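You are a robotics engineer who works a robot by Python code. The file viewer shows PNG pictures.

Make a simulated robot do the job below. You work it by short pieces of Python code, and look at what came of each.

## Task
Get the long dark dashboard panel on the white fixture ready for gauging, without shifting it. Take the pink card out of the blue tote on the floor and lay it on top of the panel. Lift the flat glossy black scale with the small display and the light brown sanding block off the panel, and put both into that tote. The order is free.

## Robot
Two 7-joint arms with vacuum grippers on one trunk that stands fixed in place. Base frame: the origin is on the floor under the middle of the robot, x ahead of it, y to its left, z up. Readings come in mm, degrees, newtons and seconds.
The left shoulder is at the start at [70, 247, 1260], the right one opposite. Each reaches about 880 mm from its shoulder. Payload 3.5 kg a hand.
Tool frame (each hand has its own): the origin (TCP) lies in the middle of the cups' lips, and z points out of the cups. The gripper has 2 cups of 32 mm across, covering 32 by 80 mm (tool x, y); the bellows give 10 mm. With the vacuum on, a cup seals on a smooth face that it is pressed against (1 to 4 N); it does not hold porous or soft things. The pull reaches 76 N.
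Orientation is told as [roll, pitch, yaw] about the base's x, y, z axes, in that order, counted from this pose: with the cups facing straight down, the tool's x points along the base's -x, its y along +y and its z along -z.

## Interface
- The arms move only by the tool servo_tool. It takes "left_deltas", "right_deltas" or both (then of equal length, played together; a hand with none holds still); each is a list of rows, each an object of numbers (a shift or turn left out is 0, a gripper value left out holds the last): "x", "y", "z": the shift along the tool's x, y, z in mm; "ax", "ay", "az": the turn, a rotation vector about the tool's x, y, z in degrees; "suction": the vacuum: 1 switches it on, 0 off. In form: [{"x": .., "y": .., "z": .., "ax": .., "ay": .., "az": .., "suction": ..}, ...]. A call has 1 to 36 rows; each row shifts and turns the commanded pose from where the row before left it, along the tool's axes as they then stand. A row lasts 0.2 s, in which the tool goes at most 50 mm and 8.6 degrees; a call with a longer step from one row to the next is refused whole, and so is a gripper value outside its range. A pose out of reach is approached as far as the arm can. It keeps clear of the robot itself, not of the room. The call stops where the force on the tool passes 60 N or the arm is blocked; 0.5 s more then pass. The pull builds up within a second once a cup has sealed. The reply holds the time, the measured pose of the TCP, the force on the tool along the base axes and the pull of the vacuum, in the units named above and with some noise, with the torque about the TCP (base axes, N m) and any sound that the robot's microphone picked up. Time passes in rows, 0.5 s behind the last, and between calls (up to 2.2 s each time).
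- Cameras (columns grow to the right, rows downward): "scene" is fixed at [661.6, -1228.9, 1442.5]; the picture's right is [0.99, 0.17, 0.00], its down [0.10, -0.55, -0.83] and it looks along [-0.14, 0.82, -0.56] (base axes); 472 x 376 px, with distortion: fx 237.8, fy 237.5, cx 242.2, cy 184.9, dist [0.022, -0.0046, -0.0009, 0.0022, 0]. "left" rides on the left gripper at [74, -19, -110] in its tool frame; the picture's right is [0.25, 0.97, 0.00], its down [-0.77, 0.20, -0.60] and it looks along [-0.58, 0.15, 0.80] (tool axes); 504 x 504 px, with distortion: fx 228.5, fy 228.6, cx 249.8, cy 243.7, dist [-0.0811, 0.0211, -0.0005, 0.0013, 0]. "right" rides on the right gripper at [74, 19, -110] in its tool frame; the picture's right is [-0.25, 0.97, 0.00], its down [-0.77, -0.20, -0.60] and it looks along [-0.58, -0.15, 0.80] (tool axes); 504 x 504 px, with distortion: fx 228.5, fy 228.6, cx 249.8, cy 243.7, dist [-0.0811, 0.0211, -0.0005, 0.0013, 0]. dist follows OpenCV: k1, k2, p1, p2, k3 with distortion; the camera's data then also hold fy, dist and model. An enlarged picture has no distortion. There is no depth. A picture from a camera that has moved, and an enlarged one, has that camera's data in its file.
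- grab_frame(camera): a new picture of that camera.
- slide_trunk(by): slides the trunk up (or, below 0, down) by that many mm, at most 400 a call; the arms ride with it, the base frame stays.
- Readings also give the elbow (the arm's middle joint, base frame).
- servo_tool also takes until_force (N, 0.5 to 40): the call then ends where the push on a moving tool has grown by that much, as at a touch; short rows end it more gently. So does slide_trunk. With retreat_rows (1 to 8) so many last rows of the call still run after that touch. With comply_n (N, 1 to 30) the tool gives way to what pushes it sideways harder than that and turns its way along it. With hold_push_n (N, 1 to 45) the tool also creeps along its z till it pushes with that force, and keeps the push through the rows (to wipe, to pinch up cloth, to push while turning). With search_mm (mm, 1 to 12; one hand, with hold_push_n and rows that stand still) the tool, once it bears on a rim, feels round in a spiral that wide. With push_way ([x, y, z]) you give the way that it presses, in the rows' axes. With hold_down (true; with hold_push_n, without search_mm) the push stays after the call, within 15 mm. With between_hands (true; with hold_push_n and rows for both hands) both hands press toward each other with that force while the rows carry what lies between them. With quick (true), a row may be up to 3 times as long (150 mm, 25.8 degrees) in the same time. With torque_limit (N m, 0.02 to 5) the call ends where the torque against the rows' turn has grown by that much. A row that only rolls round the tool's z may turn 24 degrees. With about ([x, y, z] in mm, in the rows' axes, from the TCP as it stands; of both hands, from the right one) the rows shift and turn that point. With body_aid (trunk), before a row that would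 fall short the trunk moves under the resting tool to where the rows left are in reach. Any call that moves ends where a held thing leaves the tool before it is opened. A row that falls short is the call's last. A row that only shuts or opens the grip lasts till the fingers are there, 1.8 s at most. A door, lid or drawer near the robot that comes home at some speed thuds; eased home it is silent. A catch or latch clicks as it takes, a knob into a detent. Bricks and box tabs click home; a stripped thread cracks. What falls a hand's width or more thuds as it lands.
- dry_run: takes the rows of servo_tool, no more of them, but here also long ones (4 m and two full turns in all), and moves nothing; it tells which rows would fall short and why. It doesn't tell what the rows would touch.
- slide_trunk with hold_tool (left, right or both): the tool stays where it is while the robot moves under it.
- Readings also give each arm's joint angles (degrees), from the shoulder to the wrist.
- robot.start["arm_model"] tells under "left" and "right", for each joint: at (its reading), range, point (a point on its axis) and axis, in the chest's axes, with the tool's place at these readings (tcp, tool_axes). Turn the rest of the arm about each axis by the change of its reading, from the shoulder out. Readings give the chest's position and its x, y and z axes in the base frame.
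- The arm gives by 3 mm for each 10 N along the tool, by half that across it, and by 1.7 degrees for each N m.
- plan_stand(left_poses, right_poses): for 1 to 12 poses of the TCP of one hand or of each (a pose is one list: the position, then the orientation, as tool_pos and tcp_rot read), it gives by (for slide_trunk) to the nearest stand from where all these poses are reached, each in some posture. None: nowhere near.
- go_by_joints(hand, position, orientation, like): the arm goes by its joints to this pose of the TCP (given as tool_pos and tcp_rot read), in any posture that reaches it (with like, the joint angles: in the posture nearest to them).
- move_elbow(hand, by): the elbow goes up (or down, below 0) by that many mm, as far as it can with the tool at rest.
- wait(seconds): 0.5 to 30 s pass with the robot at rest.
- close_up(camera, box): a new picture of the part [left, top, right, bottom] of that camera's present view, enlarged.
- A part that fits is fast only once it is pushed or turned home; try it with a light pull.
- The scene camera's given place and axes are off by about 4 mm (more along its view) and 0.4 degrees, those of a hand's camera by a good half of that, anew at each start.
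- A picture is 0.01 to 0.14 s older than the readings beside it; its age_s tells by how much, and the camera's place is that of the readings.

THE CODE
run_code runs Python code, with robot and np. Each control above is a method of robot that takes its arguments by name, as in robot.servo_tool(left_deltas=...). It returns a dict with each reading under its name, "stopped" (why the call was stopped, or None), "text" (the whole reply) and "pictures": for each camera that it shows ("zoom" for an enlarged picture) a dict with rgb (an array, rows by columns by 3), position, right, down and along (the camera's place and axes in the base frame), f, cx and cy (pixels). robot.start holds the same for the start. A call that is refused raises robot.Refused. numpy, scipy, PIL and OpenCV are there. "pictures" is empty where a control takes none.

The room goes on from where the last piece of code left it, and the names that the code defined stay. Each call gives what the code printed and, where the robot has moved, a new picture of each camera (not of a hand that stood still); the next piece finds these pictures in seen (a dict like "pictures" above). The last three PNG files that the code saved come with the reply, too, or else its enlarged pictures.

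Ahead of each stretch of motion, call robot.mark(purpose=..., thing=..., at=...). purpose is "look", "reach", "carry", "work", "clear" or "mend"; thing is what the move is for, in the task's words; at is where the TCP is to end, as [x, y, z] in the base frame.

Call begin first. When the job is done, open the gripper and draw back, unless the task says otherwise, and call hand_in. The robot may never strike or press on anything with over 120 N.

Request:
begin()

```text
The code runs in /workdir/runs/start0.
clock: 0.0
left_tool_pos: [456.1, -37.6, 1315.8]
left_tcp_rot: [0.0, 0.0, 0.0]
left_contact_force: [-0.2, -0.4, 0.7]
left_moment: [-0.01, 0.01, -0.04]
left_pull: 0.0
left_joint angles: [157.8, -7.8, 48.3, 86.1, 35.2, -69.8, 14.2]
left_elbow: [221.7, 175.9, 1578.0]
right_tool_pos: [402.9, -491.7, 1287.0]
right_tcp_rot: [-0.1, -0.1, -0.1]
right_contact_force: [-0.3, -0.8, -0.1]
right_moment: [0.0, -0.01, 0.01]
right_pull: 0.0
right_joint angles: [159.9, -2.3, -54.8, 104.5, -37.2, -60.0, -19.4]
right_elbow: [210.8, -260.0, 1591.5]
trunk travel left (down, up): [-756.0, 84.0]
chest position: [0.8, -0.2, 1259.7]
chest axes: [[1.0, -0.0002, -0.0001], [0.0002, 1.0, 0.0001], [0.0001, -0.0001, 1.0]]
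at 0 s; pictures: scene, right, left
```

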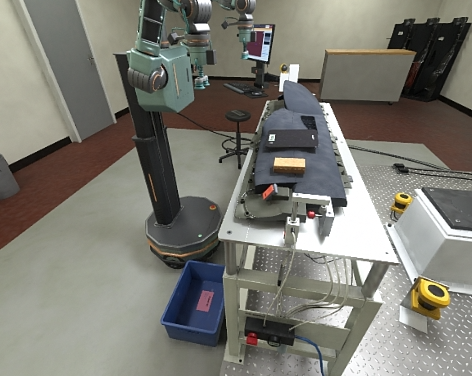

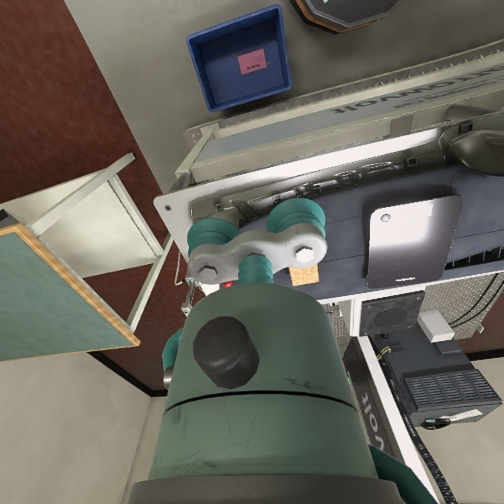

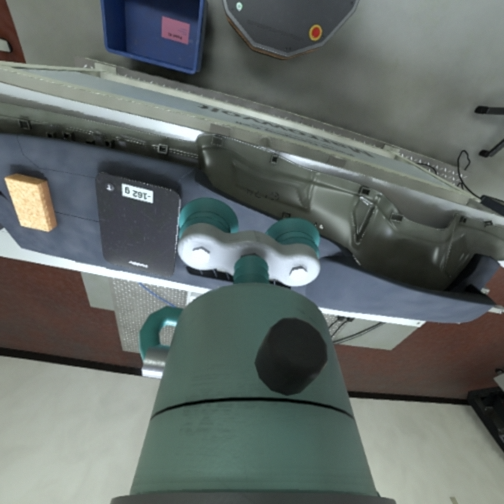

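```python
import numpy as np, cv2
from PIL import Image
st=robot.start
print(st.keys())
print(st['arm_model'])
for k,p in st['pictures'].items():
    print(k,{a:b for a,b in p.items() if a!='rgb'})
r=robot.close_up(camera='scene',box=[220,80,380,240]); z1=r['pictures']['zoom']
print({a:b for a,b in z1.items() if a!='rgb'}, z1['rgb'].shape)
r=robot.close_up(camera='scene',box=[145,250,255,360]); z2=r['pictures']['zoom']
r=robot.close_up(camera='scene',box=[250,110,330,190]); z3=r['pictures']['zoom']
```

```text
dict_keys(['stopped', 'text', 'clock', 'left_tool_pos', 'left_tcp_rot', 'left_contact_force', 'left_moment', 'left_pull', 'left_joint angles', 'left_elbow', 'right_tool_pos', 'right_tcp_rot', 'right_contact_force', 'right_moment', 'right_pull', 'right_joint angles', 'right_elbow', 'trunk travel left (down, up)', 'chest position', 'chest axes', 'pictures', 'arm_model'])
{'left': {'at': [157.79, -7.77, 48.3, 86.14, 35.17, -69.8, 14.22], 'range': [[-66.0, 170.0], [-23.0, 147.0], [-147.0, 147.0], [2.0, 144.0], [-84.0, 84.0], [-115.0, 115.0], [-172.0, 172.0]], 'point': [[69.8, 174.4, 0.1], [69.8, 246.9, 0.0], [110.0, 232.4, 98.4], [221.6, 175.6, 317.0], [386.0, -18.3, 274.0], [456.7, -36.3, 247.1], [456.7, -36.3, 192.1]], 'axis': [[0.0, -1.0, 0.0001], [-0.9258, 0.0001, 0.3779], [-0.3745, 0.1351, -0.9174], [0.7252, 0.6591, -0.199], [0.3347, -0.0849, 0.9385], [-0.2463, -0.9692, 0.0001], [0.0, 0.0001, 1.0]], 'slides': [False, False, False, False, False, False, False], 'tcp': [456.7, -36.3, 57.1], 'tool_axes': [[-1.0, 0.0006, 0.0], [0.0006, 1.0, -0.0001], [0.0, -0.0001, -1.0]]}, 'right': {'at': [159.9, -2.32, -54.83, 104.53, -37.17, -60.02, -19.41], 'range': [[-66.0, 170.0], [-23.0, 147.0], [-147.0, 147.0], [2.0, 144.0], [-84.0, 84.0], [-115.0, 115.0], [-172.0, 172.0]], 'point':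 [[69.8, -174.0, 0.1], [69.8, -246.5, 0.1], [106.6, -242.2, 100.7], [209.6, -257.4, 330.2], [339.1, -467.6, 255.5], [402.6, -490.2, 216.7], [402.6, -490.3, 161.7]], 'axis': [[0.0, -1.0, 0.0001], [0.9391, 0.0, -0.3436], [0.3433, 0.0407, 0.9384], [0.7597, 0.5755, -0.3028], [-0.4708, 0.1655, -0.8666], [-0.3344, -0.9424, 0.0017], [0.0001, -0.0018, -1.0]], 'slides': [False, False, False, False, False, False, False], 'tcp': [402.6, -490.5, 26.7], 'tool_axes': [[-1.0, 0.0022, -0.0001], [0.0022, 1.0, -0.0018], [0.0001, -0.0018, -1.0]]}}
scene {'position': array([  661.6, -1228.9,  1442.5]), 'right': array([0.9853, 0.1706, 0.    ]), 'down': array([ 0.0958, -0.5531, -0.8276]), 'along': array([-0.1412,  0.8154, -0.5614]), 'f': 237.8, 'cx': 242.2, 'cy': 184.9, 'fy': 237.5, 'dist': array([ 0.022 , -0.0046, -0.0009,  0.0022,  0.    ]), 'model': 'radial', 'age_s': 0.079}
right {'position': array([ 329. , -469.4, 1395.1]), 'right': array([ 0.2549,  0.967 , -0.0034]), 'down': array([ 0.7708, -0.201 ,  0.6046]), 'along': array([ 0.5839, -0.1568, -0.7965]), 'f': 228.5, 'cx': 249.8, 'cy': 243.7, 'fy': 228.6, 'dist': array([-0.0811,  0.0211, -0.0005,  0.0013,  0.    ]), 'model': 'radial', 'age_s': 0.032}
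left {'position': array([ 382.6,  -56.1, 1426.7]), 'right': array([-2.524e-01,  9.676e-01, -3.000e-04]), 'down': array([0.771 , 0.2013, 0.6042]), 'along': array([ 0.5848,  0.1522, -0.7968]), 'f': 228.5, 'cx': 249.8, 'cy': 243.7, 'fy': 228.6, 'dist': array([-0.0811,  0.0211, -0.0005,  0.0013,  0.    ]), 'model': 'radial', 'age_s': 0.02}
{'position': array([  661.6, -1228.9,  1442.5]), 'right': array([0.9853, 0.1706, 0.    ]), 'down': array([ 0.0958, -0.5531, -0.8276]), 'along': array([-0.1412,  0.8154, -0.5614]), 'f': 560.4, 'cx': 101.5, 'cy': 246.3, 'age_s': 0.079} (376, 472, 3)
at 0 s; pictures: 002_zoom.png, 003_zoom.png, 004_zoom.png
```

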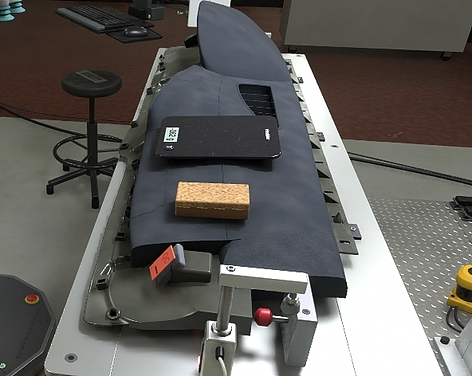

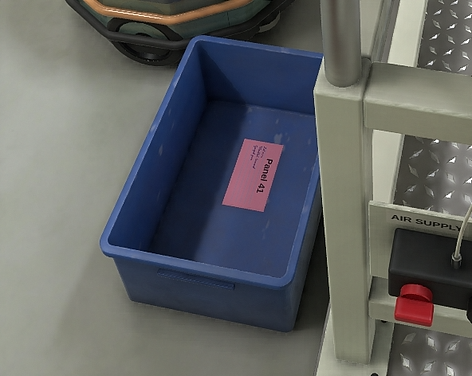

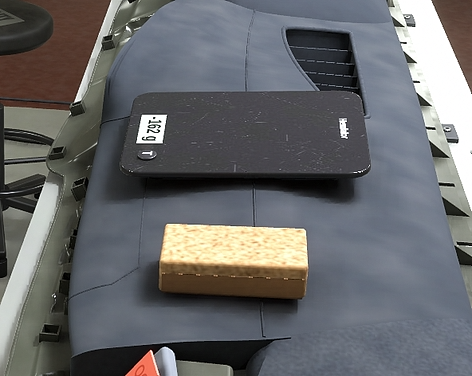

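```python
def save(p,name,scale=2):
    im=Image.fromarray(p['rgb']); im=im.resize((im.width*scale,im.height*scale),Image.LANCZOS); im.save(name)
zr1=robot.close_up(camera='right',box=[270,160,480,320])['pictures']['zoom']
zr2=robot.close_up(camera='right',box=[175,0,305,125])['pictures']['zoom']
zl1=robot.close_up(camera='left',box=[0,130,190,310])['pictures']['zoom']
zl2=robot.close_up(camera='left',box=[95,0,215,100])['pictures']['zoom']
save(zr1,'a.png');save(zr2,'b.png');save(zl1,'c.png')
```

```text
at 0 s; pictures: a.png, b.png, c.png
```

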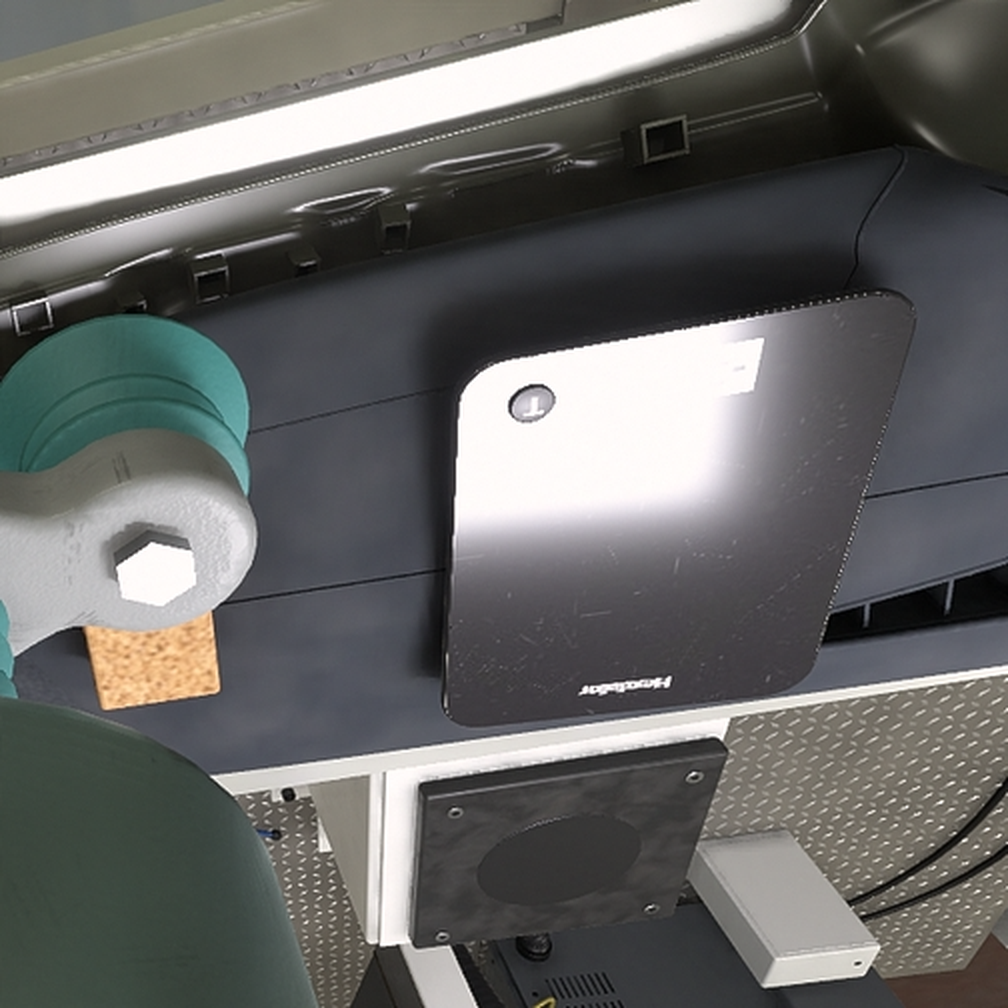

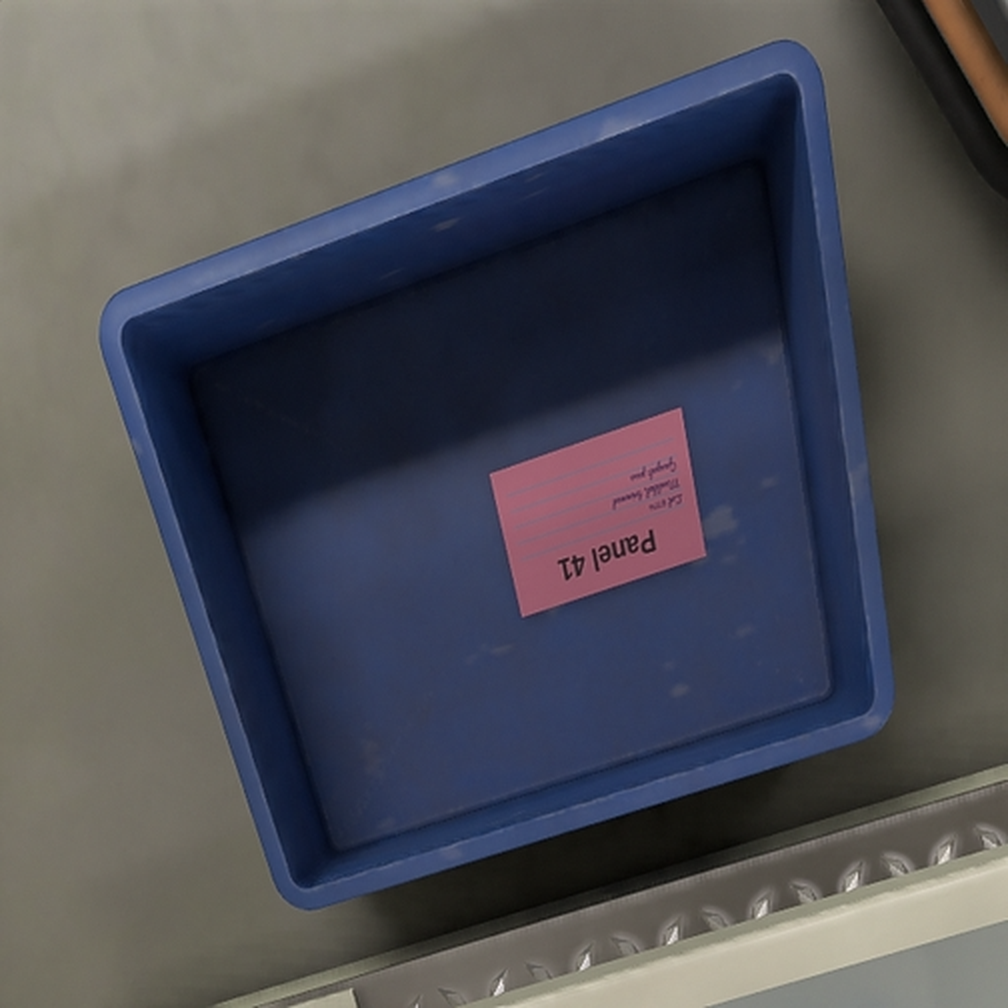

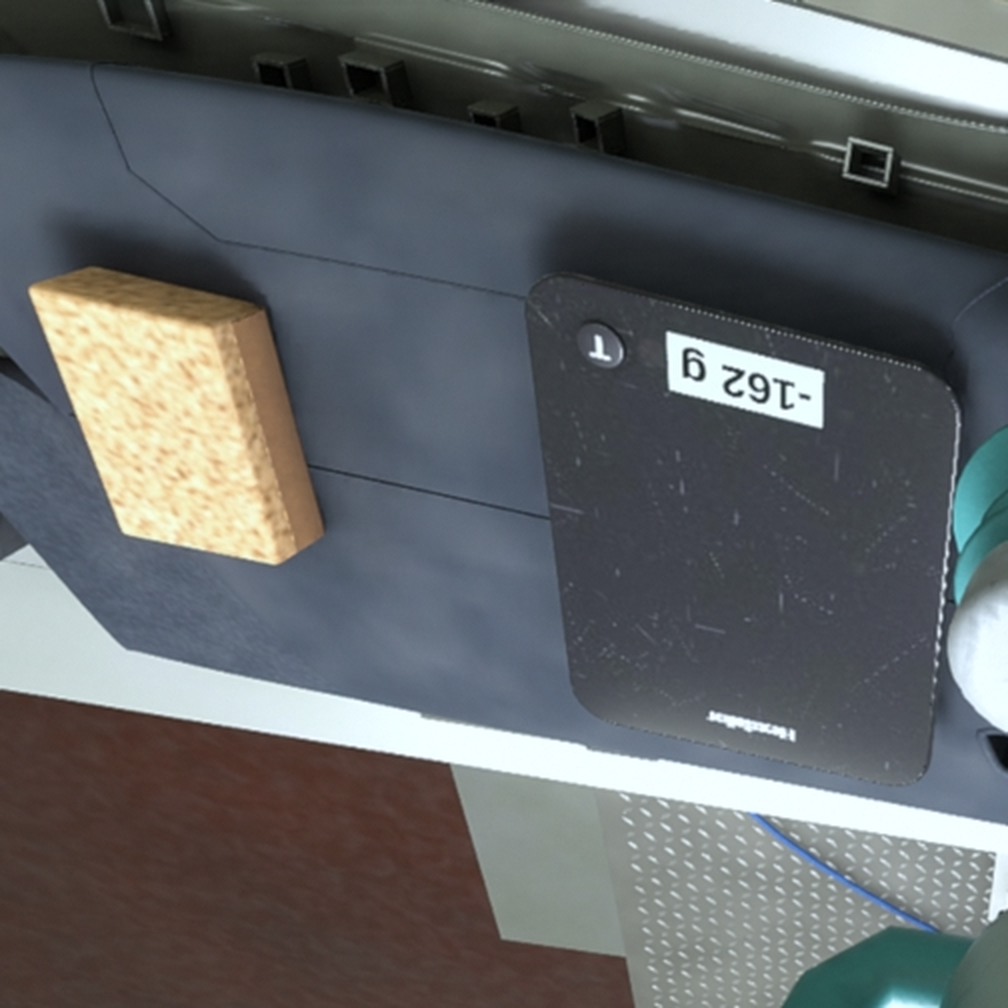

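```python
def ray(p,u,v,s=1):
    u=(u+0.5)/s-0.5; v=(v+0.5)/s-0.5
    fy=p.get('fy',p['f'])
    if 'dist' in p:
        K=np.array([[p['f'],0,p['cx']],[0,fy,p['cy']],[0,0,1.]])
        x,y=cv2.undistortPoints(np.array([[[u,v]]],float),K,np.array(p['dist'],float))[0,0]
    else:
        x=(u-p['cx'])/p['f']; y=(v-p['cy'])/fy
    d=x*np.array(p['right'])+y*np.array(p['down'])+np.array(p['along'])
    return np.array(p['position'],float), d/np.linalg.norm(d)
def tri(*rays):
    A=np.zeros((3,3));b=np.zeros(3)
    for o,d in rays:
        M=np.eye(3)-np.outer(d,d);A+=M;b+=M@o
    X=np.linalg.solve(A,b)
    return X,[float(np.round(np.linalg.norm(np.cross(X-o,d)),1)) for o,d in rays]
def onz(r,z):
    o,d=r; return o+d*(z-o[2])/d[2]
def proj(p,X,s=1):
    X=np.array(X,float)-p['position']
    c=np.array([X@p['right'],X@p['down'],X@p['along']])
    fy=p.get('fy',p['f'])
    K=np.array([[p['f'],0,p['cx']],[0,fy,p['cy']],[0,0,1.]])
    uv=cv2.projectPoints(c.reshape(1,3),np.zeros(3),np.zeros(3),K,np.array(p.get('dist',np.zeros(5)),float))[0][0,0]
    return (uv+0.5)*s-0.5
np.set_printoptions(precision=1,suppress=True)
print('T',tri(ray(zr1,532,403,2),ray(zl1,600,346,2),ray(z3,147,155)), tri(ray(zr1,532,403,2),ray(zl1,600,346,2)))
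print('logo',tri(ray(zr1,626,686,2),ray(zl1,752,725,2),ray(z3,344,128)), tri(ray(zr1,626,686,2),ray(zl1,752,725,2)))
print('disp corner near-left',tri(ray(zr1,763,338,2),ray(zl1,824,370,2),ray(z3,142,114)), tri(ray(zr1,763,338,2),ray(zl1,824,370,2)))
print('disp corner far-left',tri(ray(zr1,754,391,2),ray(zl1,823,429,2),ray(z3,168,114)))
print('block far +y',tri(ray(zr1,220,693,2),ray(zl1,275,565,2),ray(z3,305,228)), tri(ray(zr1,220,693,2),ray(zl1,275,565,2)))
print('block far -y',tri(ray(zr1,102,710,2),ray(zl1,122,532,2),ray(z3,308,267)), tri(ray(zr1,102,710,2),ray(zl1,122,532,2)))
print('block near +y',tri(ray(zl1,218,325,2),ray(z3,165,225)))
print('block near -y',tri(ray(zl1,29,288,2),ray(z3,160,262)))
print('block bottom near -y',tri(ray(zl1,92,267,2),ray(z3,160,291)))
print('card')
for a,b in [((490,473),(222,204)),((681,407),(244,139)),((706,555),(284,145)),((522,617),(264,212))]:
    print(tri(ray(zr2,*a,2),ray(z2,*b)), onz(ray(zr2,*a,2),5))
print('tote rim')
for a,b in [((100,300),(97,250)),((810,35),(194,34)),((290,915),(292,288))]:
    print(tri(ray(zr2,*a,2),ray(z2,*b)))
save(zl2,'a.png');save(z2,'b.png');save(z3,'c.png')
```

```text
T (array([ 616.8, -273.9, 1017.7]), [5.9, 4.1, 4.5]) (array([ 610.6, -273.7, 1023.9]), [3.2, 3.2])
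logo (array([ 794.7, -217.9, 1032.7]), [5.8, 3.9, 3.2]) (array([ 786.8, -218.3, 1037.9]), [3.5, 3.5])
disp corner near-left (array([ 604.8, -188.2, 1021.2]), [5.1, 3.5, 5.2]) (array([ 598.8, -189.3, 1026.6]), [2.0, 2.0])
disp corner far-left (array([ 629.9, -187.7, 1022.9]), [5.7, 3.8, 5.1])
block far +y (array([ 752.1, -417.6, 1028.9]), [5.3, 4.1, 2.7]) (array([ 745.7, -415.7, 1033.7]), [3.8, 3.8])
block far -y (array([ 751.8, -478.3, 1027.2]), [5.2, 3.7, 2.9]) (array([ 746. , -476.2, 1031.1]), [3.6, 3.6])
block near +y (array([ 644.9, -418.3, 1021.6]), [1.0, 1.0])
block near -y (array([ 645.2, -481.2, 1023. ]), [0.5, 0.5])
block bottom near -y (array([ 646.6, -480.8,  997.1]), [1.0, 1.0])
card
(array([ 238.5, -508.4,  -14.2]), [9.5, 9.5]) [ 231.  -511.4    5. ]
(array([ 238.3, -379.7,  -17.4]), [9.1, 9.1]) [ 231.5 -384.5    5. ]
(array([ 316.3, -379.4,  -17.1]), [10.1, 10.1]) [ 307.3 -384.6    5. ]
(array([ 316. , -508.8,  -15.9]), [9.6, 9.6]) [ 307.5 -511.8    5. ]
tote rim
(array([ 125. , -690.7,  155.8]), [8.3, 8.3])
(array([ 130.1, -295.8,  164.2]), [9.8, 9.8])
(array([ 428.7, -694.8,  159.4]), [8.9, 8.9])
at 0 s; pictures: a.png, b.png, c.png
```

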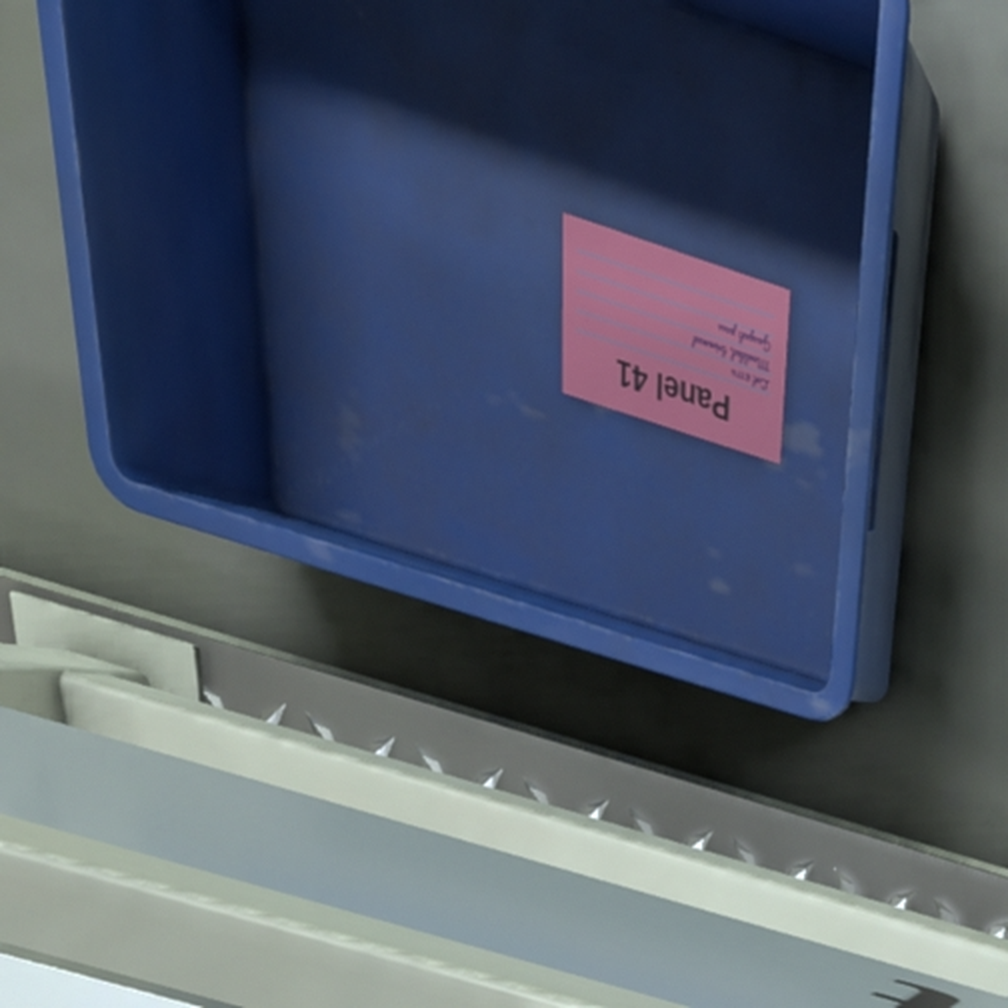

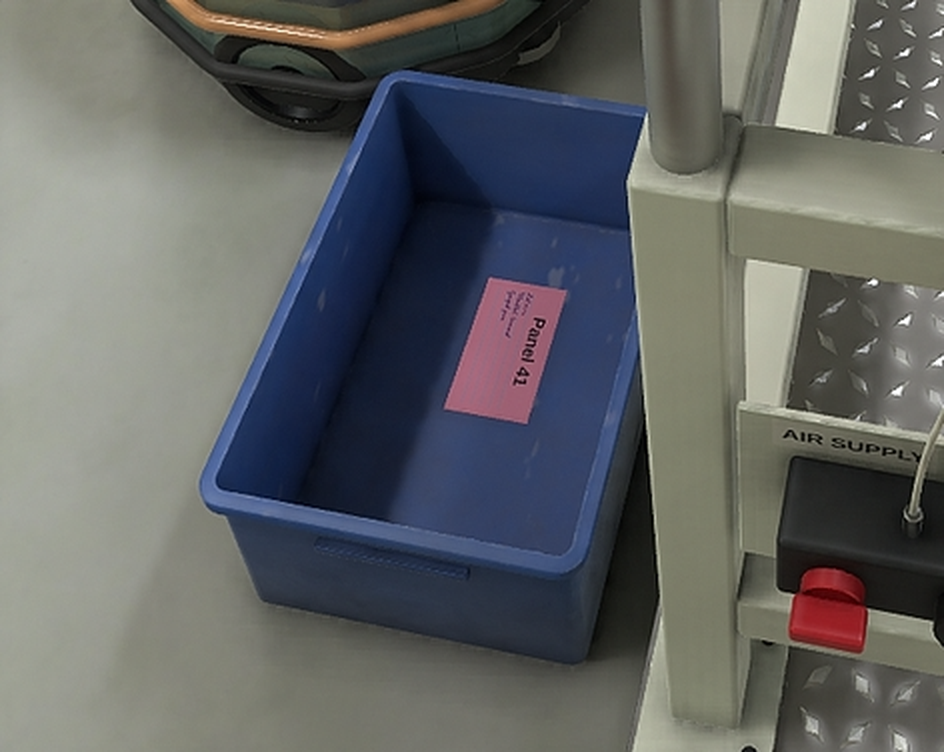

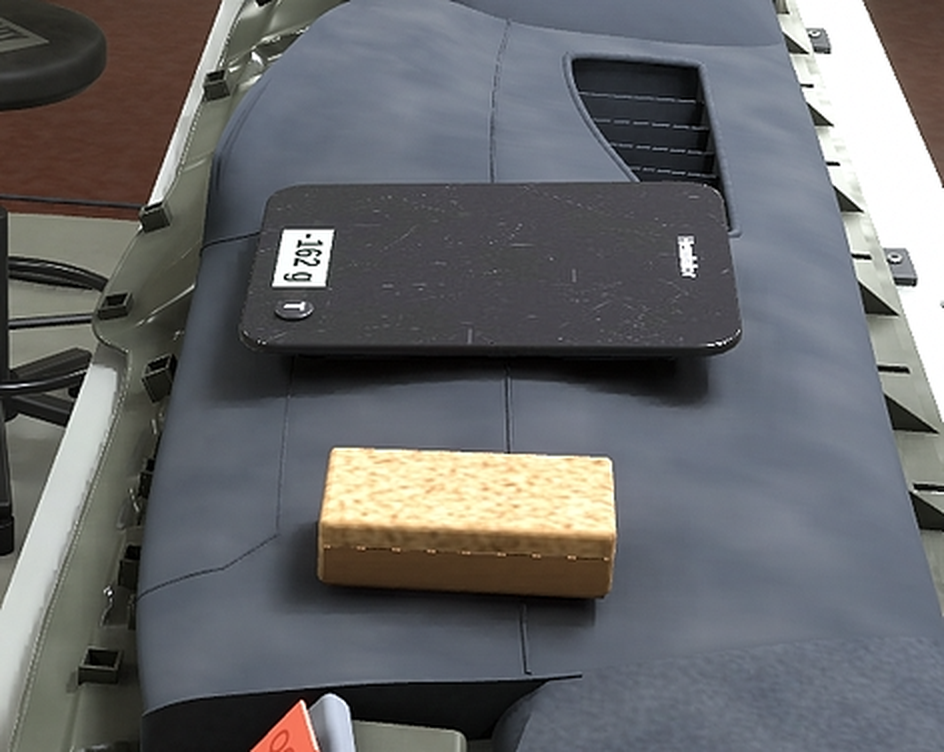

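```python
from scipy.optimize import least_squares
from scipy.spatial.transform import Rotation as Rot
obs={
'T':[('r',zr1,532,403,2),('l',zl1,600,346,2),('s',z3,294,309,2)],
'logo':[('r',zr1,626,686,2),('l',zl1,752,725,2),('s',z3,687,256,2)],
'd1':[('r',zr1,763,338,2),('l',zl1,824,370,2),('s',z3,283,229,2)],
'd2':[('r',zr1,754,391,2),('l',zl1,823,429,2),('s',z3,335,229,2)],
'd3':[('l',zl1,666,331,2),('s',z3,272,287,2)],
'd4':[('l',zl1,669,392,2),('s',z3,326,288,2)],
'b1':[('r',zr1,220,693,2),('l',zl1,275,565,2),('s',z3,611,457,2)],
'b2':[('r',zr1,102,710,2),('l',zl1,122,532,2),('s',z3,616,533,2)],
'b3':[('l',zl1,218,325,2),('s',z3,331,449,2)],
'b4':[('l',zl1,29,288,2),('s',z3,321,523,2)],
'b5':[('l',zl1,92,267,2),('s',z3,319,582,2)],
'c1':[('r',zr2,490,473,2),('l',zl2,563,212,2),('s',z2,444,409,2)],
'c2':[('r',zr2,681,407,2),('l',zl2,790,289,2),('s',z2,489,278,2)],
'c3':[('r',zr2,706,555,2),('l',zl2,780,464,2),('s',z2,567,290,2)],
'c4':[('r',zr2,522,617,2),('l',zl2,562,393,2),('s',z2,528,424,2)],
'clip':[('r',zr1,665,139,2),('l',zl1,868,162,2),('s',z3,114,298,2)],
'seam1':[('l',zl1,220,240,2),('s',z3,277,536,2)],
'seam2':[('l',zl1,129,170,2),('s',z3,223,568,2)],
}
names=list(obs)
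R0={n:[(c,)+ray(p,u,v,s) for c,p,u,v,s in obs[n]] for n in names}
X0=np.array([tri(*[(o,d) for c,o,d in R0[n]])[0] for n in names])
ci={'s':0,'r':1,'l':2}; sg={'s':(4,0.4),'r':(2.3,0.23),'l':(2.3,0.23)}
def fix(c,r,P):
    q=P[ci[c]]; return r[0]+q[:3], Rot.from_rotvec(np.radians(q[3:])).apply(r[1])
def res(x):
    P=x[:18].reshape(3,6); X=x[18:].reshape(-1,3); out=[]
    for n,Xn in zip(names,X):
        for c,o,d in R0[n]:
            o,d=fix(c,(o,d),P); v=Xn-o
            out+=list(np.cross(v/np.linalg.norm(v),d)/0.001)
        if n in('c1','c2','c3','c4'): out.append((Xn[2]-5)/4)
    for c in ci: out+=list(P[ci[c],:3]/sg[c][0])+list(P[ci[c],3:]/sg[c][1])
    return np.array(out)
sol=least_squares(res,np.r_[np.zeros(18),X0.ravel()])
P=sol.x[:18].reshape(3,6); X=dict(zip(names,sol.x[18:].reshape(-1,3)))
np.set_printoptions(precision=2,suppress=True)
print(P,sol.cost)
for n in names: print(n,X[n])
pts=np.array([X[n] for n in ['logo','d1','d2','d3','d4']])
A=np.c_[pts[:,0]-700,pts[:,1]+220,np.ones(5)]; cs=np.linalg.lstsq(A,pts[:,2],rcond=None)[0]; print('scale plane',cs*np.array([57.3,57.3,1]))
F=lambda c,p,u,v,s=2: fix(c,ray(p,u,v,s),P)
print('tote')
for a,b in [((100,300),(97*2,250*2)),((810,35),(194*2,34*2)),((290,915),(292*2,288*2))]:
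    print(tri(F('r',zr2,*a),F('s',z2,*b)))
for a in [(122,325),(795,68),(875,710),(298,890)]: print('inner rim',onz(F('r',zr2,*a),170))
for a in [(192,372),(762,160),(832,695),(335,850)]: print('inner floor',onz(F('r',zr2,*a),4))
sc=st['pictures']['scene']; rr=st['pictures']['right']; ll=st['pictures']['left']
print('table corner',tri(F('s',sc,218,240,1),F('r',rr,153,197,1)))
za=robot.close_up(camera='scene',box=[90,0,330,280])['pictures']['zoom']
zb=robot.close_up(camera='right',box=[130,90,330,290])['pictures']['zoom']
zc=robot.close_up(camera='right',box=[0,100,260,360])['pictures']['zoom']
save(za,'a.png',3);save(zb,'b.png');save(zc,'c.png')
```

```text
[[ 0.16  8.08  1.74 -0.21  0.28  0.22]
 [-1.81  0.76  1.44 -0.05 -0.46 -0.33]
 [ 1.76 -3.43  0.32  0.19  0.41  0.25]] 302.84287359429896
T [ 613.13 -274.35 1022.78]
logo [ 790.14 -219.05 1036.56]
d1 [ 600.67 -190.05 1026.29]
d2 [ 625.53 -189.51 1028.07]
d3 [ 602.92 -252.28 1019.08]
d4 [ 628.35 -252.34 1020.69]
b1 [ 749.49 -417.11 1031.56]
b2 [ 749.   -477.55 1029.87]
b3 [ 641.22 -415.07 1023.47]
b4 [ 641.9  -477.18 1024.76]
b5 [ 642.83 -476.99  998.74]
c1 [ 241.27 -512.18    3.7 ]
c2 [ 241.07 -385.22    3.09]
c3 [ 317.39 -384.85    2.97]
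c4 [ 317.96 -512.33    3.18]
clip [ 534.78 -196.98  967.56]
seam1 [ 622.89 -431.85  991.21]
seam2 [ 603.41 -458.24  989.69]
scale plane [   4.16    6.86 1029.88]
tote
(array([ 126.93, -690.73,  166.52]), [1.3, 1.3])
(array([ 133.01, -299.73,  176.49]), [1.2, 1.2])
(array([ 428.58, -695.59,  174.56]), [2.6, 2.6])
inner rim [ 138.57 -683.3   170.  ]
inner rim [ 140.17 -308.75  170.  ]
inner rim [ 417.54 -310.7   170.  ]
inner rim [ 414.66 -687.3   170.  ]
inner floor [ 144.5  -678.89    4.  ]
inner floor [ 146.58 -312.97    4.  ]
inner floor [ 413.58 -316.79    4.  ]
inner floor [ 409.96 -681.73    4.  ]
table corner (array([ 498.97, -751.07,  910.09]), [3.6, 3.6])
at 0 s; pictures: a.png, b.png, c.png
```

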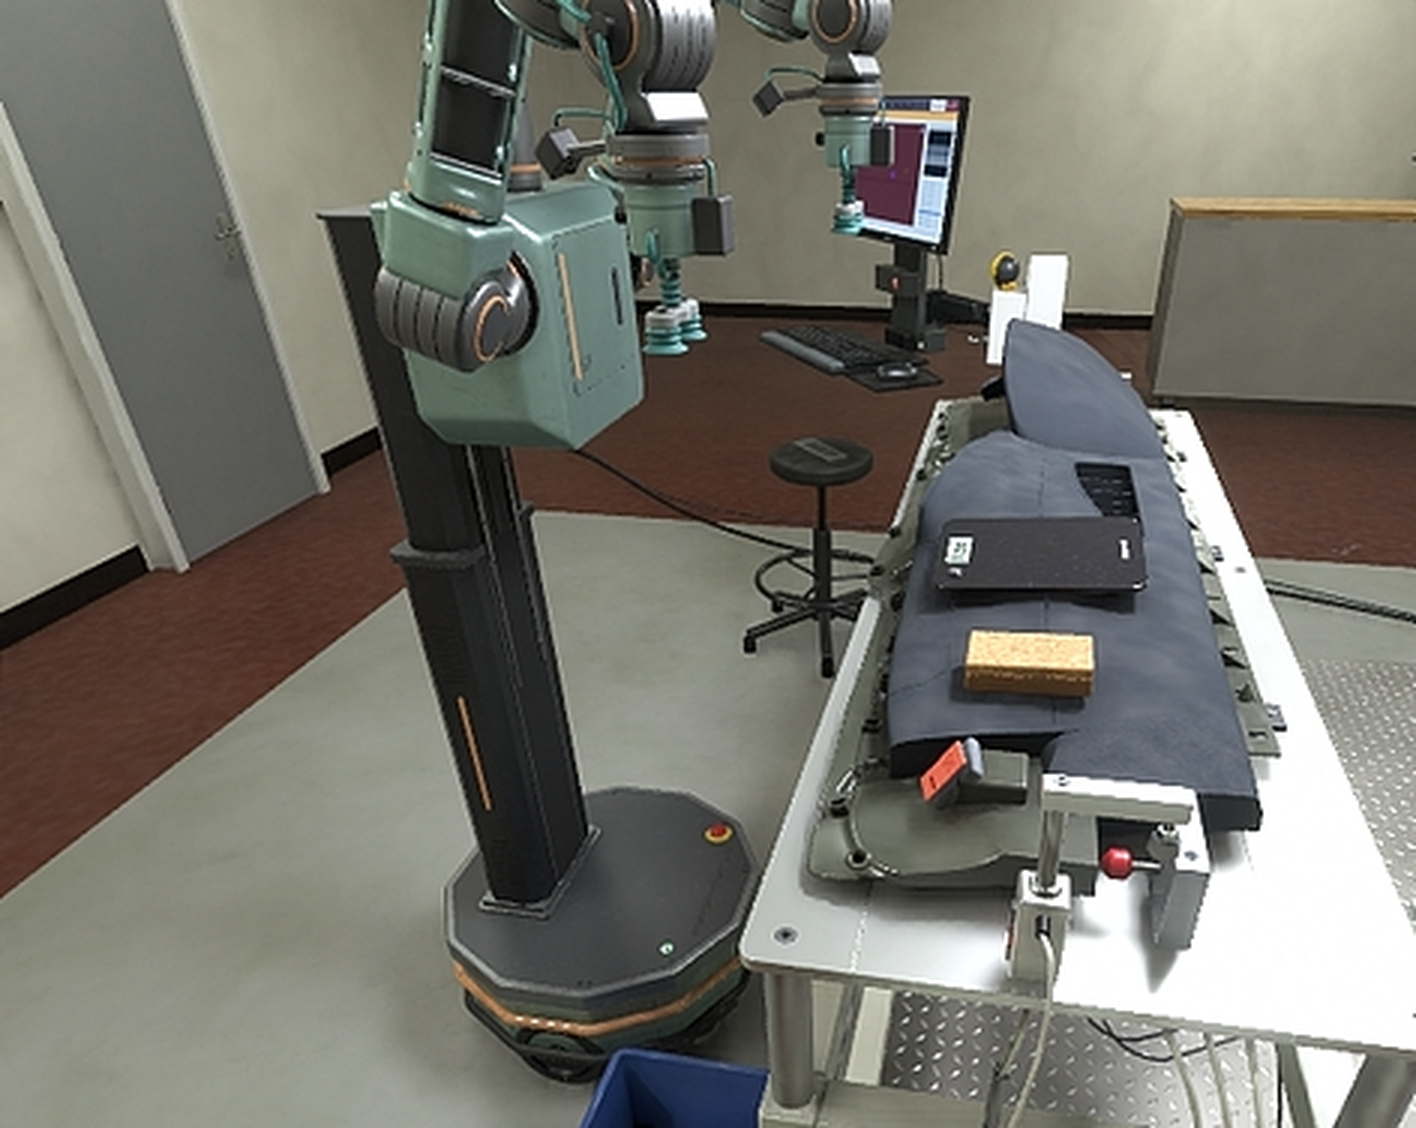

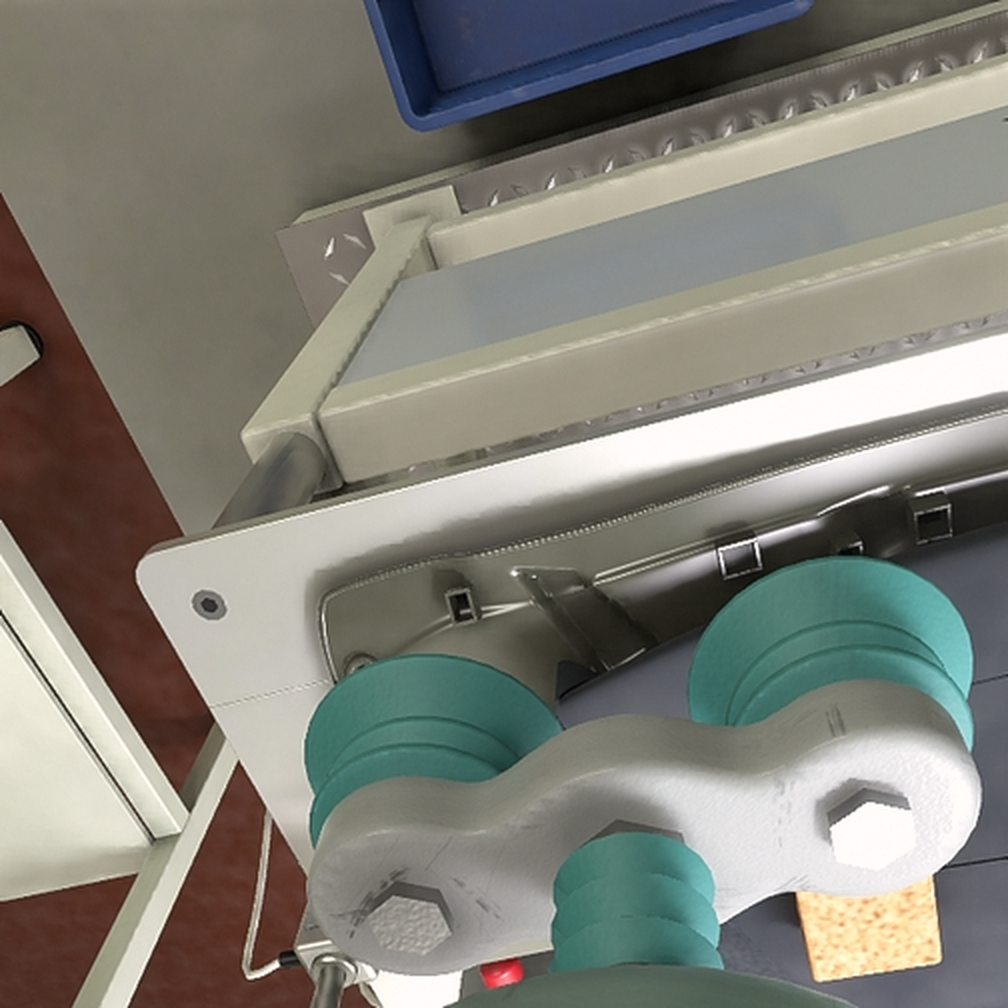

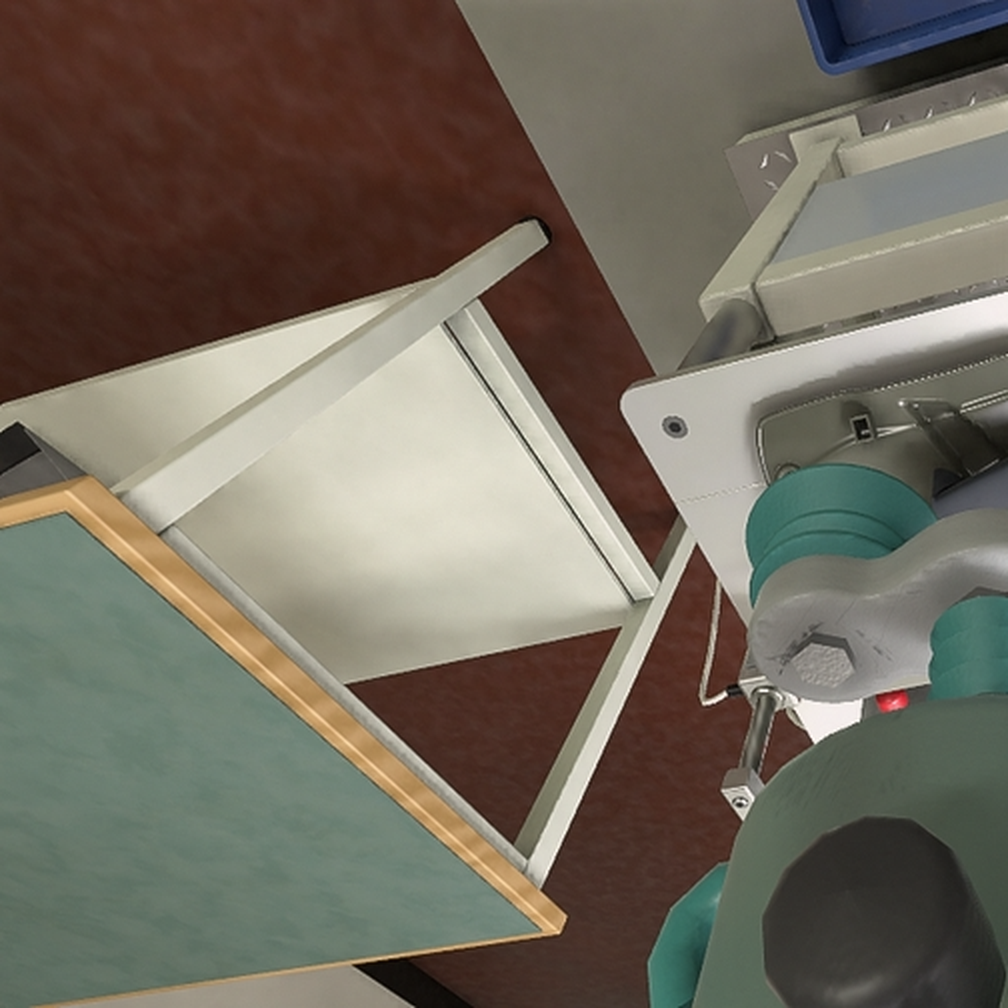

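```python
def onplane(r,p0,n):
    o,d=r; return o+d*((p0-o)@n)/(d@n)
ns=np.array([-cs[0],-cs[1],1]);ns/=np.linalg.norm(ns); p0=np.array([700,-220,cs[2]])
for nm,a in [('near',(750,320)),('far',(760,757)),('-y',(548,500)),('+y',(947,570))]: print('L',nm,onplane(F('l',zl1,*a),p0,ns))
for nm,a in [('near',(680,328)),('far',(620,710)),('-y',(453,550)),('+y',(862,500))]: print('R',nm,onplane(F('r',zr1,*a),p0,ns))
for nm,a in [('near',(252,265)),('far',(733,265)),('-y',(490,346)),('+y',(490,182))]: print('S',nm,onplane(F('s',z3,*a),p0,ns))
print('table screw',tri(F('s',za,785,934,3),F('r',zb,207,604)))
for a in [(200,545),(600,450),(1000,340)]: print('edge',onz(F('r',zb,*a),912))
for a in [(742,945),(850,640),(938,402)]: print('edge',onz(F('s',za,*a,3),912))
print('red lever top',onz(F('s',za,965,742,3),1020))
Rd=np.diag([-1.,1,-1])
def Rm(rpy): return Rot.from_euler('xyz',rpy,degrees=True).as_matrix()@Rd
def rpy(R): return Rot.from_matrix(R@Rd).as_euler('xyz',degrees=True)
for poses in ([[695,-447,1027,0,0,-90],[697,-220,1030,0,0,0]],[[279,-610,34,0,0,-90],[279,-448,2,0,0,0]],[[279,-440,22,0,0,0]]):
    print(robot.plan_stand(right_poses=poses)['text'])
def row(pa,Ra,pb,Rb):
    d=Ra.T@(np.array(pb,float)-pa); w=np.degrees(Rot.from_matrix(Ra.T@Rb).as_rotvec())
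    return dict(zip(['x','y','z','ax','ay','az'],map(float,np.r_[d,w])))
def rows_of(seq): return [row(*a,*b) for a,b in zip(seq[:-1],seq[1:])]
def PS(*a): return (np.array(a[:3],float),Rm(a[3:]))
s0=PS(*st['right_tool_pos'],*st['right_tcp_rot'])
print(robot.dry_run(right_deltas=rows_of([s0,PS(695,-447,1100,0,0,-90),PS(695,-447,1025,0,0,-90),PS(695,-447,1100,0,0,-90),PS(300,-560,1100,0,0,-90),PS(279,-600,700,0,0,-90)]))['text'])
l0=PS(*st['left_tool_pos'],*st['left_tcp_rot'])
print(robot.dry_run(left_deltas=rows_of([l0,PS(350,0,1316,0,0,0)]))['text'])
```

```text
L near [ 588.35 -219.6  1021.82]
L far [ 808.81 -215.64 1038.3 ]
L -y [ 694.97 -306.98 1019.1 ]
L +y [ 674.1  -135.24 1038.15]
R near [ 591.12 -218.46 1022.16]
R far [ 808.36 -218.71 1037.9 ]
R -y [ 691.37 -299.65 1019.72]
R +y [ 689.32 -138.06 1038.91]
S near [ 592.77 -231.11 1020.77]
S far [ 809.45 -232.37 1036.35]
S -y [ 703.45 -301.49 1020.38]
S +y [ 700.7  -152.13 1038.06]
table screw (array([ 527.85, -724.51,  923.13]), [2.4, 2.4])
edge [ 500.4  -719.38  912.  ]
edge [ 505.15 -521.62  912.  ]
edge [ 503.04 -344.21  912.  ]
edge [ 497.87 -729.06  912.  ]
edge [ 498.21 -241.82  912.  ]
edge [506.35 785.77 912.  ]
red lever top [ 647.45 -590.71 1020.  ]
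by: 0.0
by: -700.0
by: -600.0
every row is in reach
every row is in reach
at 0 s; pictures: scene
```

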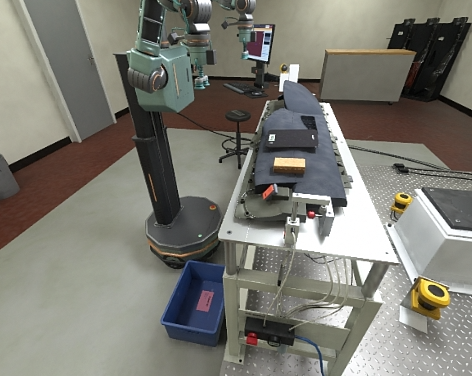

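```python
AM=st['arm_model']
def fk(h,q):
    m=AM[h]; R=np.eye(3); t=np.zeros(3); pts=[]
    for i in range(7):
        p=np.array(m['point'][i]); a=np.array(m['axis'][i]); a=a/np.linalg.norm(a)
        pts.append(R@p+t)
        Ri=Rot.from_rotvec(a*np.radians(q[i]-m['at'][i])).as_matrix()
        t=t+R@(p-Ri@p); R=R@Ri
    return R@np.array(m['tcp'])+t, R@np.array(m['tool_axes']).T, np.array(pts)
def ik(h,p,R,q0,cz):
    rg=np.array(AM[h]['range'])
    def f(q):
        a,b,_=fk(h,q); return np.r_[(a+[0,0,cz]-p),300*Rot.from_matrix(b@R.T).as_rotvec(),0.05*(q-q0)]
    s=least_squares(f,np.clip(q0,rg[:,0]+.1,rg[:,1]-.1),bounds=(rg[:,0],rg[:,1])); return s.x,np.linalg.norm(s.fun[:6])
def sim(h,q,way):
    q=np.array(q)
    for (a,ca),(b,cb) in zip(way[:-1],way[1:]):
        w=Rot.from_matrix(b[1]@a[1].T).as_rotvec(); e=0
        for t in np.linspace(0,1,12)[1:]:
            q,er=ik(h,a[0]+(b[0]-a[0])*t,Rot.from_rotvec(w*t).as_matrix()@a[1],q,ca+(cb-ca)*t); e=max(e,er)
        pts=fk(h,q)[2]+[0,0,cb]
        print(b[0],cb,'q',q.round(0),'err',round(e,1),'elbow',pts[3].round(0),'j5',pts[4].round(0))
for yaw in(-90,90):
    print(yaw)
    sim('right',st['right_joint angles'],[(s0,1260),(PS(695,-447,1025,0,0,yaw),1260),(PS(300,-580,1100,0,0,yaw),1260),(PS(280,-600,900,0,0,yaw),1260),(PS(280,-600,200,0,0,yaw),560),(PS(280,-600,34,0,0,yaw),560),(PS(280,-448,2,0,0,0),560),(PS(280,-448,400,0,0,0),560)])
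sim('left',st['left_joint angles'],[(l0,1260),(PS(360,0,1316,0,0,0),1260),(PS(350,100,1316,0,0,0),1260)])
```

```text
-90
[ 695. -447. 1025.] 1260 q [110.  17.  -7.  47.  -2. -62.  74.] err 0.0 elbow [ 401. -352. 1346.] j5 [ 629. -428. 1252.]
[ 300. -580. 1100.] 1260 q [159.  21. -54. 119.  -6. -32.  36.] err 0.0 elbow [ 203. -401. 1555.] j5 [ 276. -547. 1356.]
[ 280. -600.  900.] 1260 q [135.  45. -42. 111.  -6. -10.  33.] err 0.0 elbow [ 255. -513. 1413.] j5 [ 273. -589. 1167.]
[ 280. -600.  200.] 560 q [135.  45. -42. 111.  -6. -10.  33.] err 0.0 elbow [ 255. -513.  713.] j5 [ 273. -589.  467.]
[ 280. -600.   34.] 560 q [ 97.  55. -12.  90.  -6.  -4.  35.] err 0.0 elbow [ 273. -542.  554.] j5 [ 277. -596.  302.]
[ 280. -448.    2.] 560 q [ 86.  26. -16. 105. -19.  18. -31.] err 0.0 elbow [ 383. -413.  506.] j5 [ 301. -461.  266.]
[ 280. -448.  400.] 560 q [154.   1. -55. 141. -22. -21. -44.] err 0.0 elbow [ 243. -279.  872.] j5 [ 260. -429.  662.]
90
[ 695. -447. 1025.] 1260 q [104.  16. -24.  36. -45. -61. -71.] err 0.1 elbow [ 406. -358. 1314.] j5 [ 631. -470. 1253.]
[ 300. -580. 1100.] 1260 q [ 130.   10.  -78.  117.  -54.  -27. -131.] err 0.1 elbow [ 338. -338. 1480.] j5 [ 274. -557. 1359.]
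[ 280. -600.  900.] 1260 q [ 108.   26.  -58.  109.  -47.   -4. -131.] err 0.0 elbow [ 368. -429. 1340.] j5 [ 276. -597. 1168.]
[ 280. -600.  200.] 560 q [ 108.   26.  -58.  109.  -47.   -4. -131.] err 0.0 elbow [ 368. -429.  640.] j5 [ 276. -597.  468.]
[ 280. -600.   34.] 560 q [  84.   33.  -35.   88.  -39.    4. -122.] err 0.0 elbow [ 354. -457.  503.] j5 [ 284. -603.  302.]
[ 280. -448.    2.] 560 q [ 88.  36.  -7. 105.  -9.  17. -38.] err 0.0 elbow [ 356. -459.  518.] j5 [ 298. -462.  266.]
[ 280. -448.  400.] 560 q [163.   9. -46. 141.  -7. -21. -44.] err 0.0 elbow [ 192. -324.  888.] j5 [ 260. -429.  662.]
[ 360.    0. 1316.] 1260 q [165.   5.  59. 107.  37. -64.  24.] err 0.0 elbow [ 178.  249. 1602.] j5 [ 296.   28. 1540.]
[ 350.  100. 1316.] 1260 q [170.  17.  54. 119.  43. -63.  14.] err 0.0 elbow [ 149.  329. 1600.] j5 [ 283.  116. 1542.]
at 0 s; pictures: none, as the robot has not moved
```

```python
last=st
def cur(h='right'): return np.array(last[h+'_tool_pos'],float),Rm(last[h+'_tcp_rot'])
def show(r):
    global last
    last=r
    print('t',r['clock'],'stop',r['stopped'],'| pos',r['right_tool_pos'],'rot',r['right_tcp_rot'],'F',r['right_contact_force'],'M',r['right_moment'],'pull',r['right_pull'],'elbow',r['right_elbow'],'q',r['right_joint angles'],'chest',r['chest position'],'| L',r.get('left_tool_pos'),r.get('left_elbow'),[ (k,r[k]) for k in r if 'sound' in k or 'hear' in k])
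    return r
def curve(a,ctrl,b,vmax=42,wmax=7.5,n=None,rot_span=(0,1)):
    # Bezier through control points, eased speed
    pts=np.array([a[0]]+[np.array(c,float) for c in ctrl]+[b[0]])
    def bez(t):
        q=pts.copy()
        while len(q)>1: q=q[:-1]*(1-t)+q[1:]*t
        return q[0]
    C=np.array([bez(t) for t in np.linspace(0,1,300)]); S=np.r_[0,np.cumsum(np.linalg.norm(np.diff(C,axis=0),axis=1))]
    w=Rot.from_matrix(b[1]@a[1].T).as_rotvec()
    for N in ([n] if n else range(1,37)):
        v=np.minimum(np.minimum(np.arange(N)+.7,np.arange(N)[::-1]+.7),2.5); s=np.r_[0,np.cumsum(v)]/v.sum()
        rs=np.clip((s-rot_span[0])/(rot_span[1]-rot_span[0]),0,1)
        if np.diff(s).max()*S[-1]<=vmax and np.diff(rs).max()*np.degrees(np.linalg.norm(w))<=wmax: break
    return [(np.array([np.interp(x*S[-1],S,C[:,k]) for k in range(3)]),Rot.from_rotvec(w*y).as_matrix()@a[1]) for x,y in zip(s,rs)]
def tilt(n,yaw):
    n=np.array(n,float);n/=np.linalg.norm(n); ax=np.cross([0,0,1],n); s=np.linalg.norm(ax)
    T=Rot.from_rotvec(ax/s*np.arcsin(s)).as_matrix() if s>1e-9 else np.eye(3)
    return T@Rm([0,0,yaw])
nb=np.array([-0.06,0,1]);nb/=np.linalg.norm(nb); pb=np.array([695.4,-446.7,1027.5]); Rb=tilt(nb,-90)
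pre=pb+45*nb
seq=curve(cur(),[[660,-450,1250]],(pre,Rb))
lseq=curve(cur('left'),[],PS(370,-10,1316,0,0,0),n=len(seq)-1)
print(len(seq), robot.dry_run(right_deltas=rows_of(seq),left_deltas=rows_of(lseq))['text'])
robot.mark(purpose='reach',thing='light brown sanding block',at=[float(v) for v in pb])
r=show(robot.servo_tool(right_deltas=rows_of(seq),left_deltas=rows_of(lseq)))
```

```text
16 every row is in reach
t 3.4 stop None | pos [692.6, -447.1, 1069.9] rot [3.3, 0.2, -90.1] F [0.2, 0.4, 0.5] M [-0.01, 0.05, 0.02] pull 0.0 elbow [385.6, -350.8, 1389.8] q [117.5, 16.9, -5.8, 54.5, 2.7, -58.6, 70.0] chest [0.8, -0.1, 1259.7] | L [369.2, -10.3, 1316.7] [182.2, 238.3, 1598.4] []
at 3 s; pictures: scene, right, left
```

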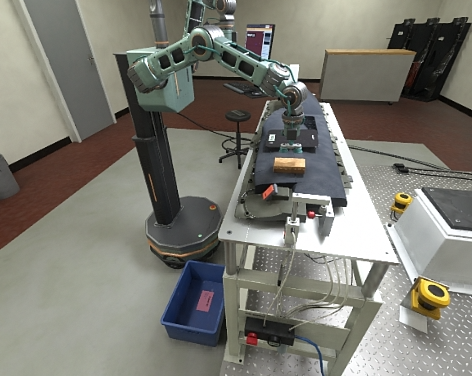

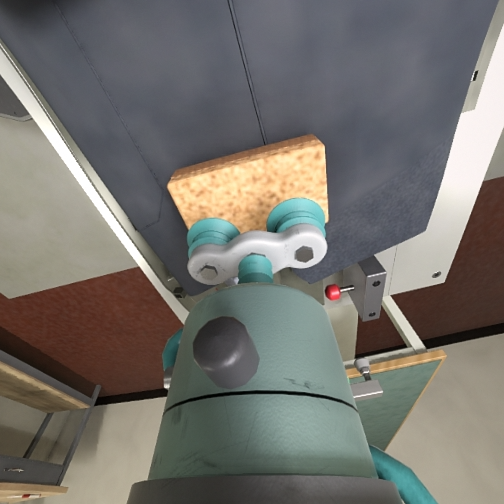

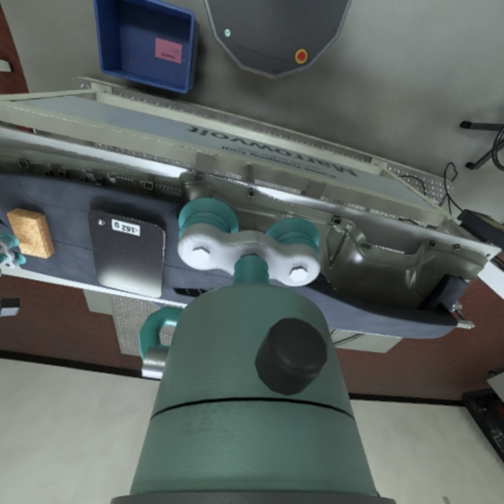

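```python
def overlay(p,pts,name,s=2):
    im=cv2.resize(p['rgb'],None,fx=s,fy=s,interpolation=cv2.INTER_CUBIC)
    for Xp in pts:
        u=proj(p,Xp,s); cv2.circle(im,(int(round(u[0])),int(round(u[1]))),4,(255,0,0),1)
    Image.fromarray(im).save(name)
z=robot.close_up(camera='right',box=[140,100,360,320])['pictures']['zoom']
overlay(z,[X[k] for k in['b1','b2','b3','b4','seam1','seam2']]+[pb],'a.png')
zs=robot.close_up(camera='scene',box=[250,110,330,190])['pictures']['zoom']
p,R=cur()
overlay(zs,[p+R@[0,24,0],p+R@[0,-24,0],pb],'b.png')
```

```text
at 3 s; pictures: a.png, b.png
```

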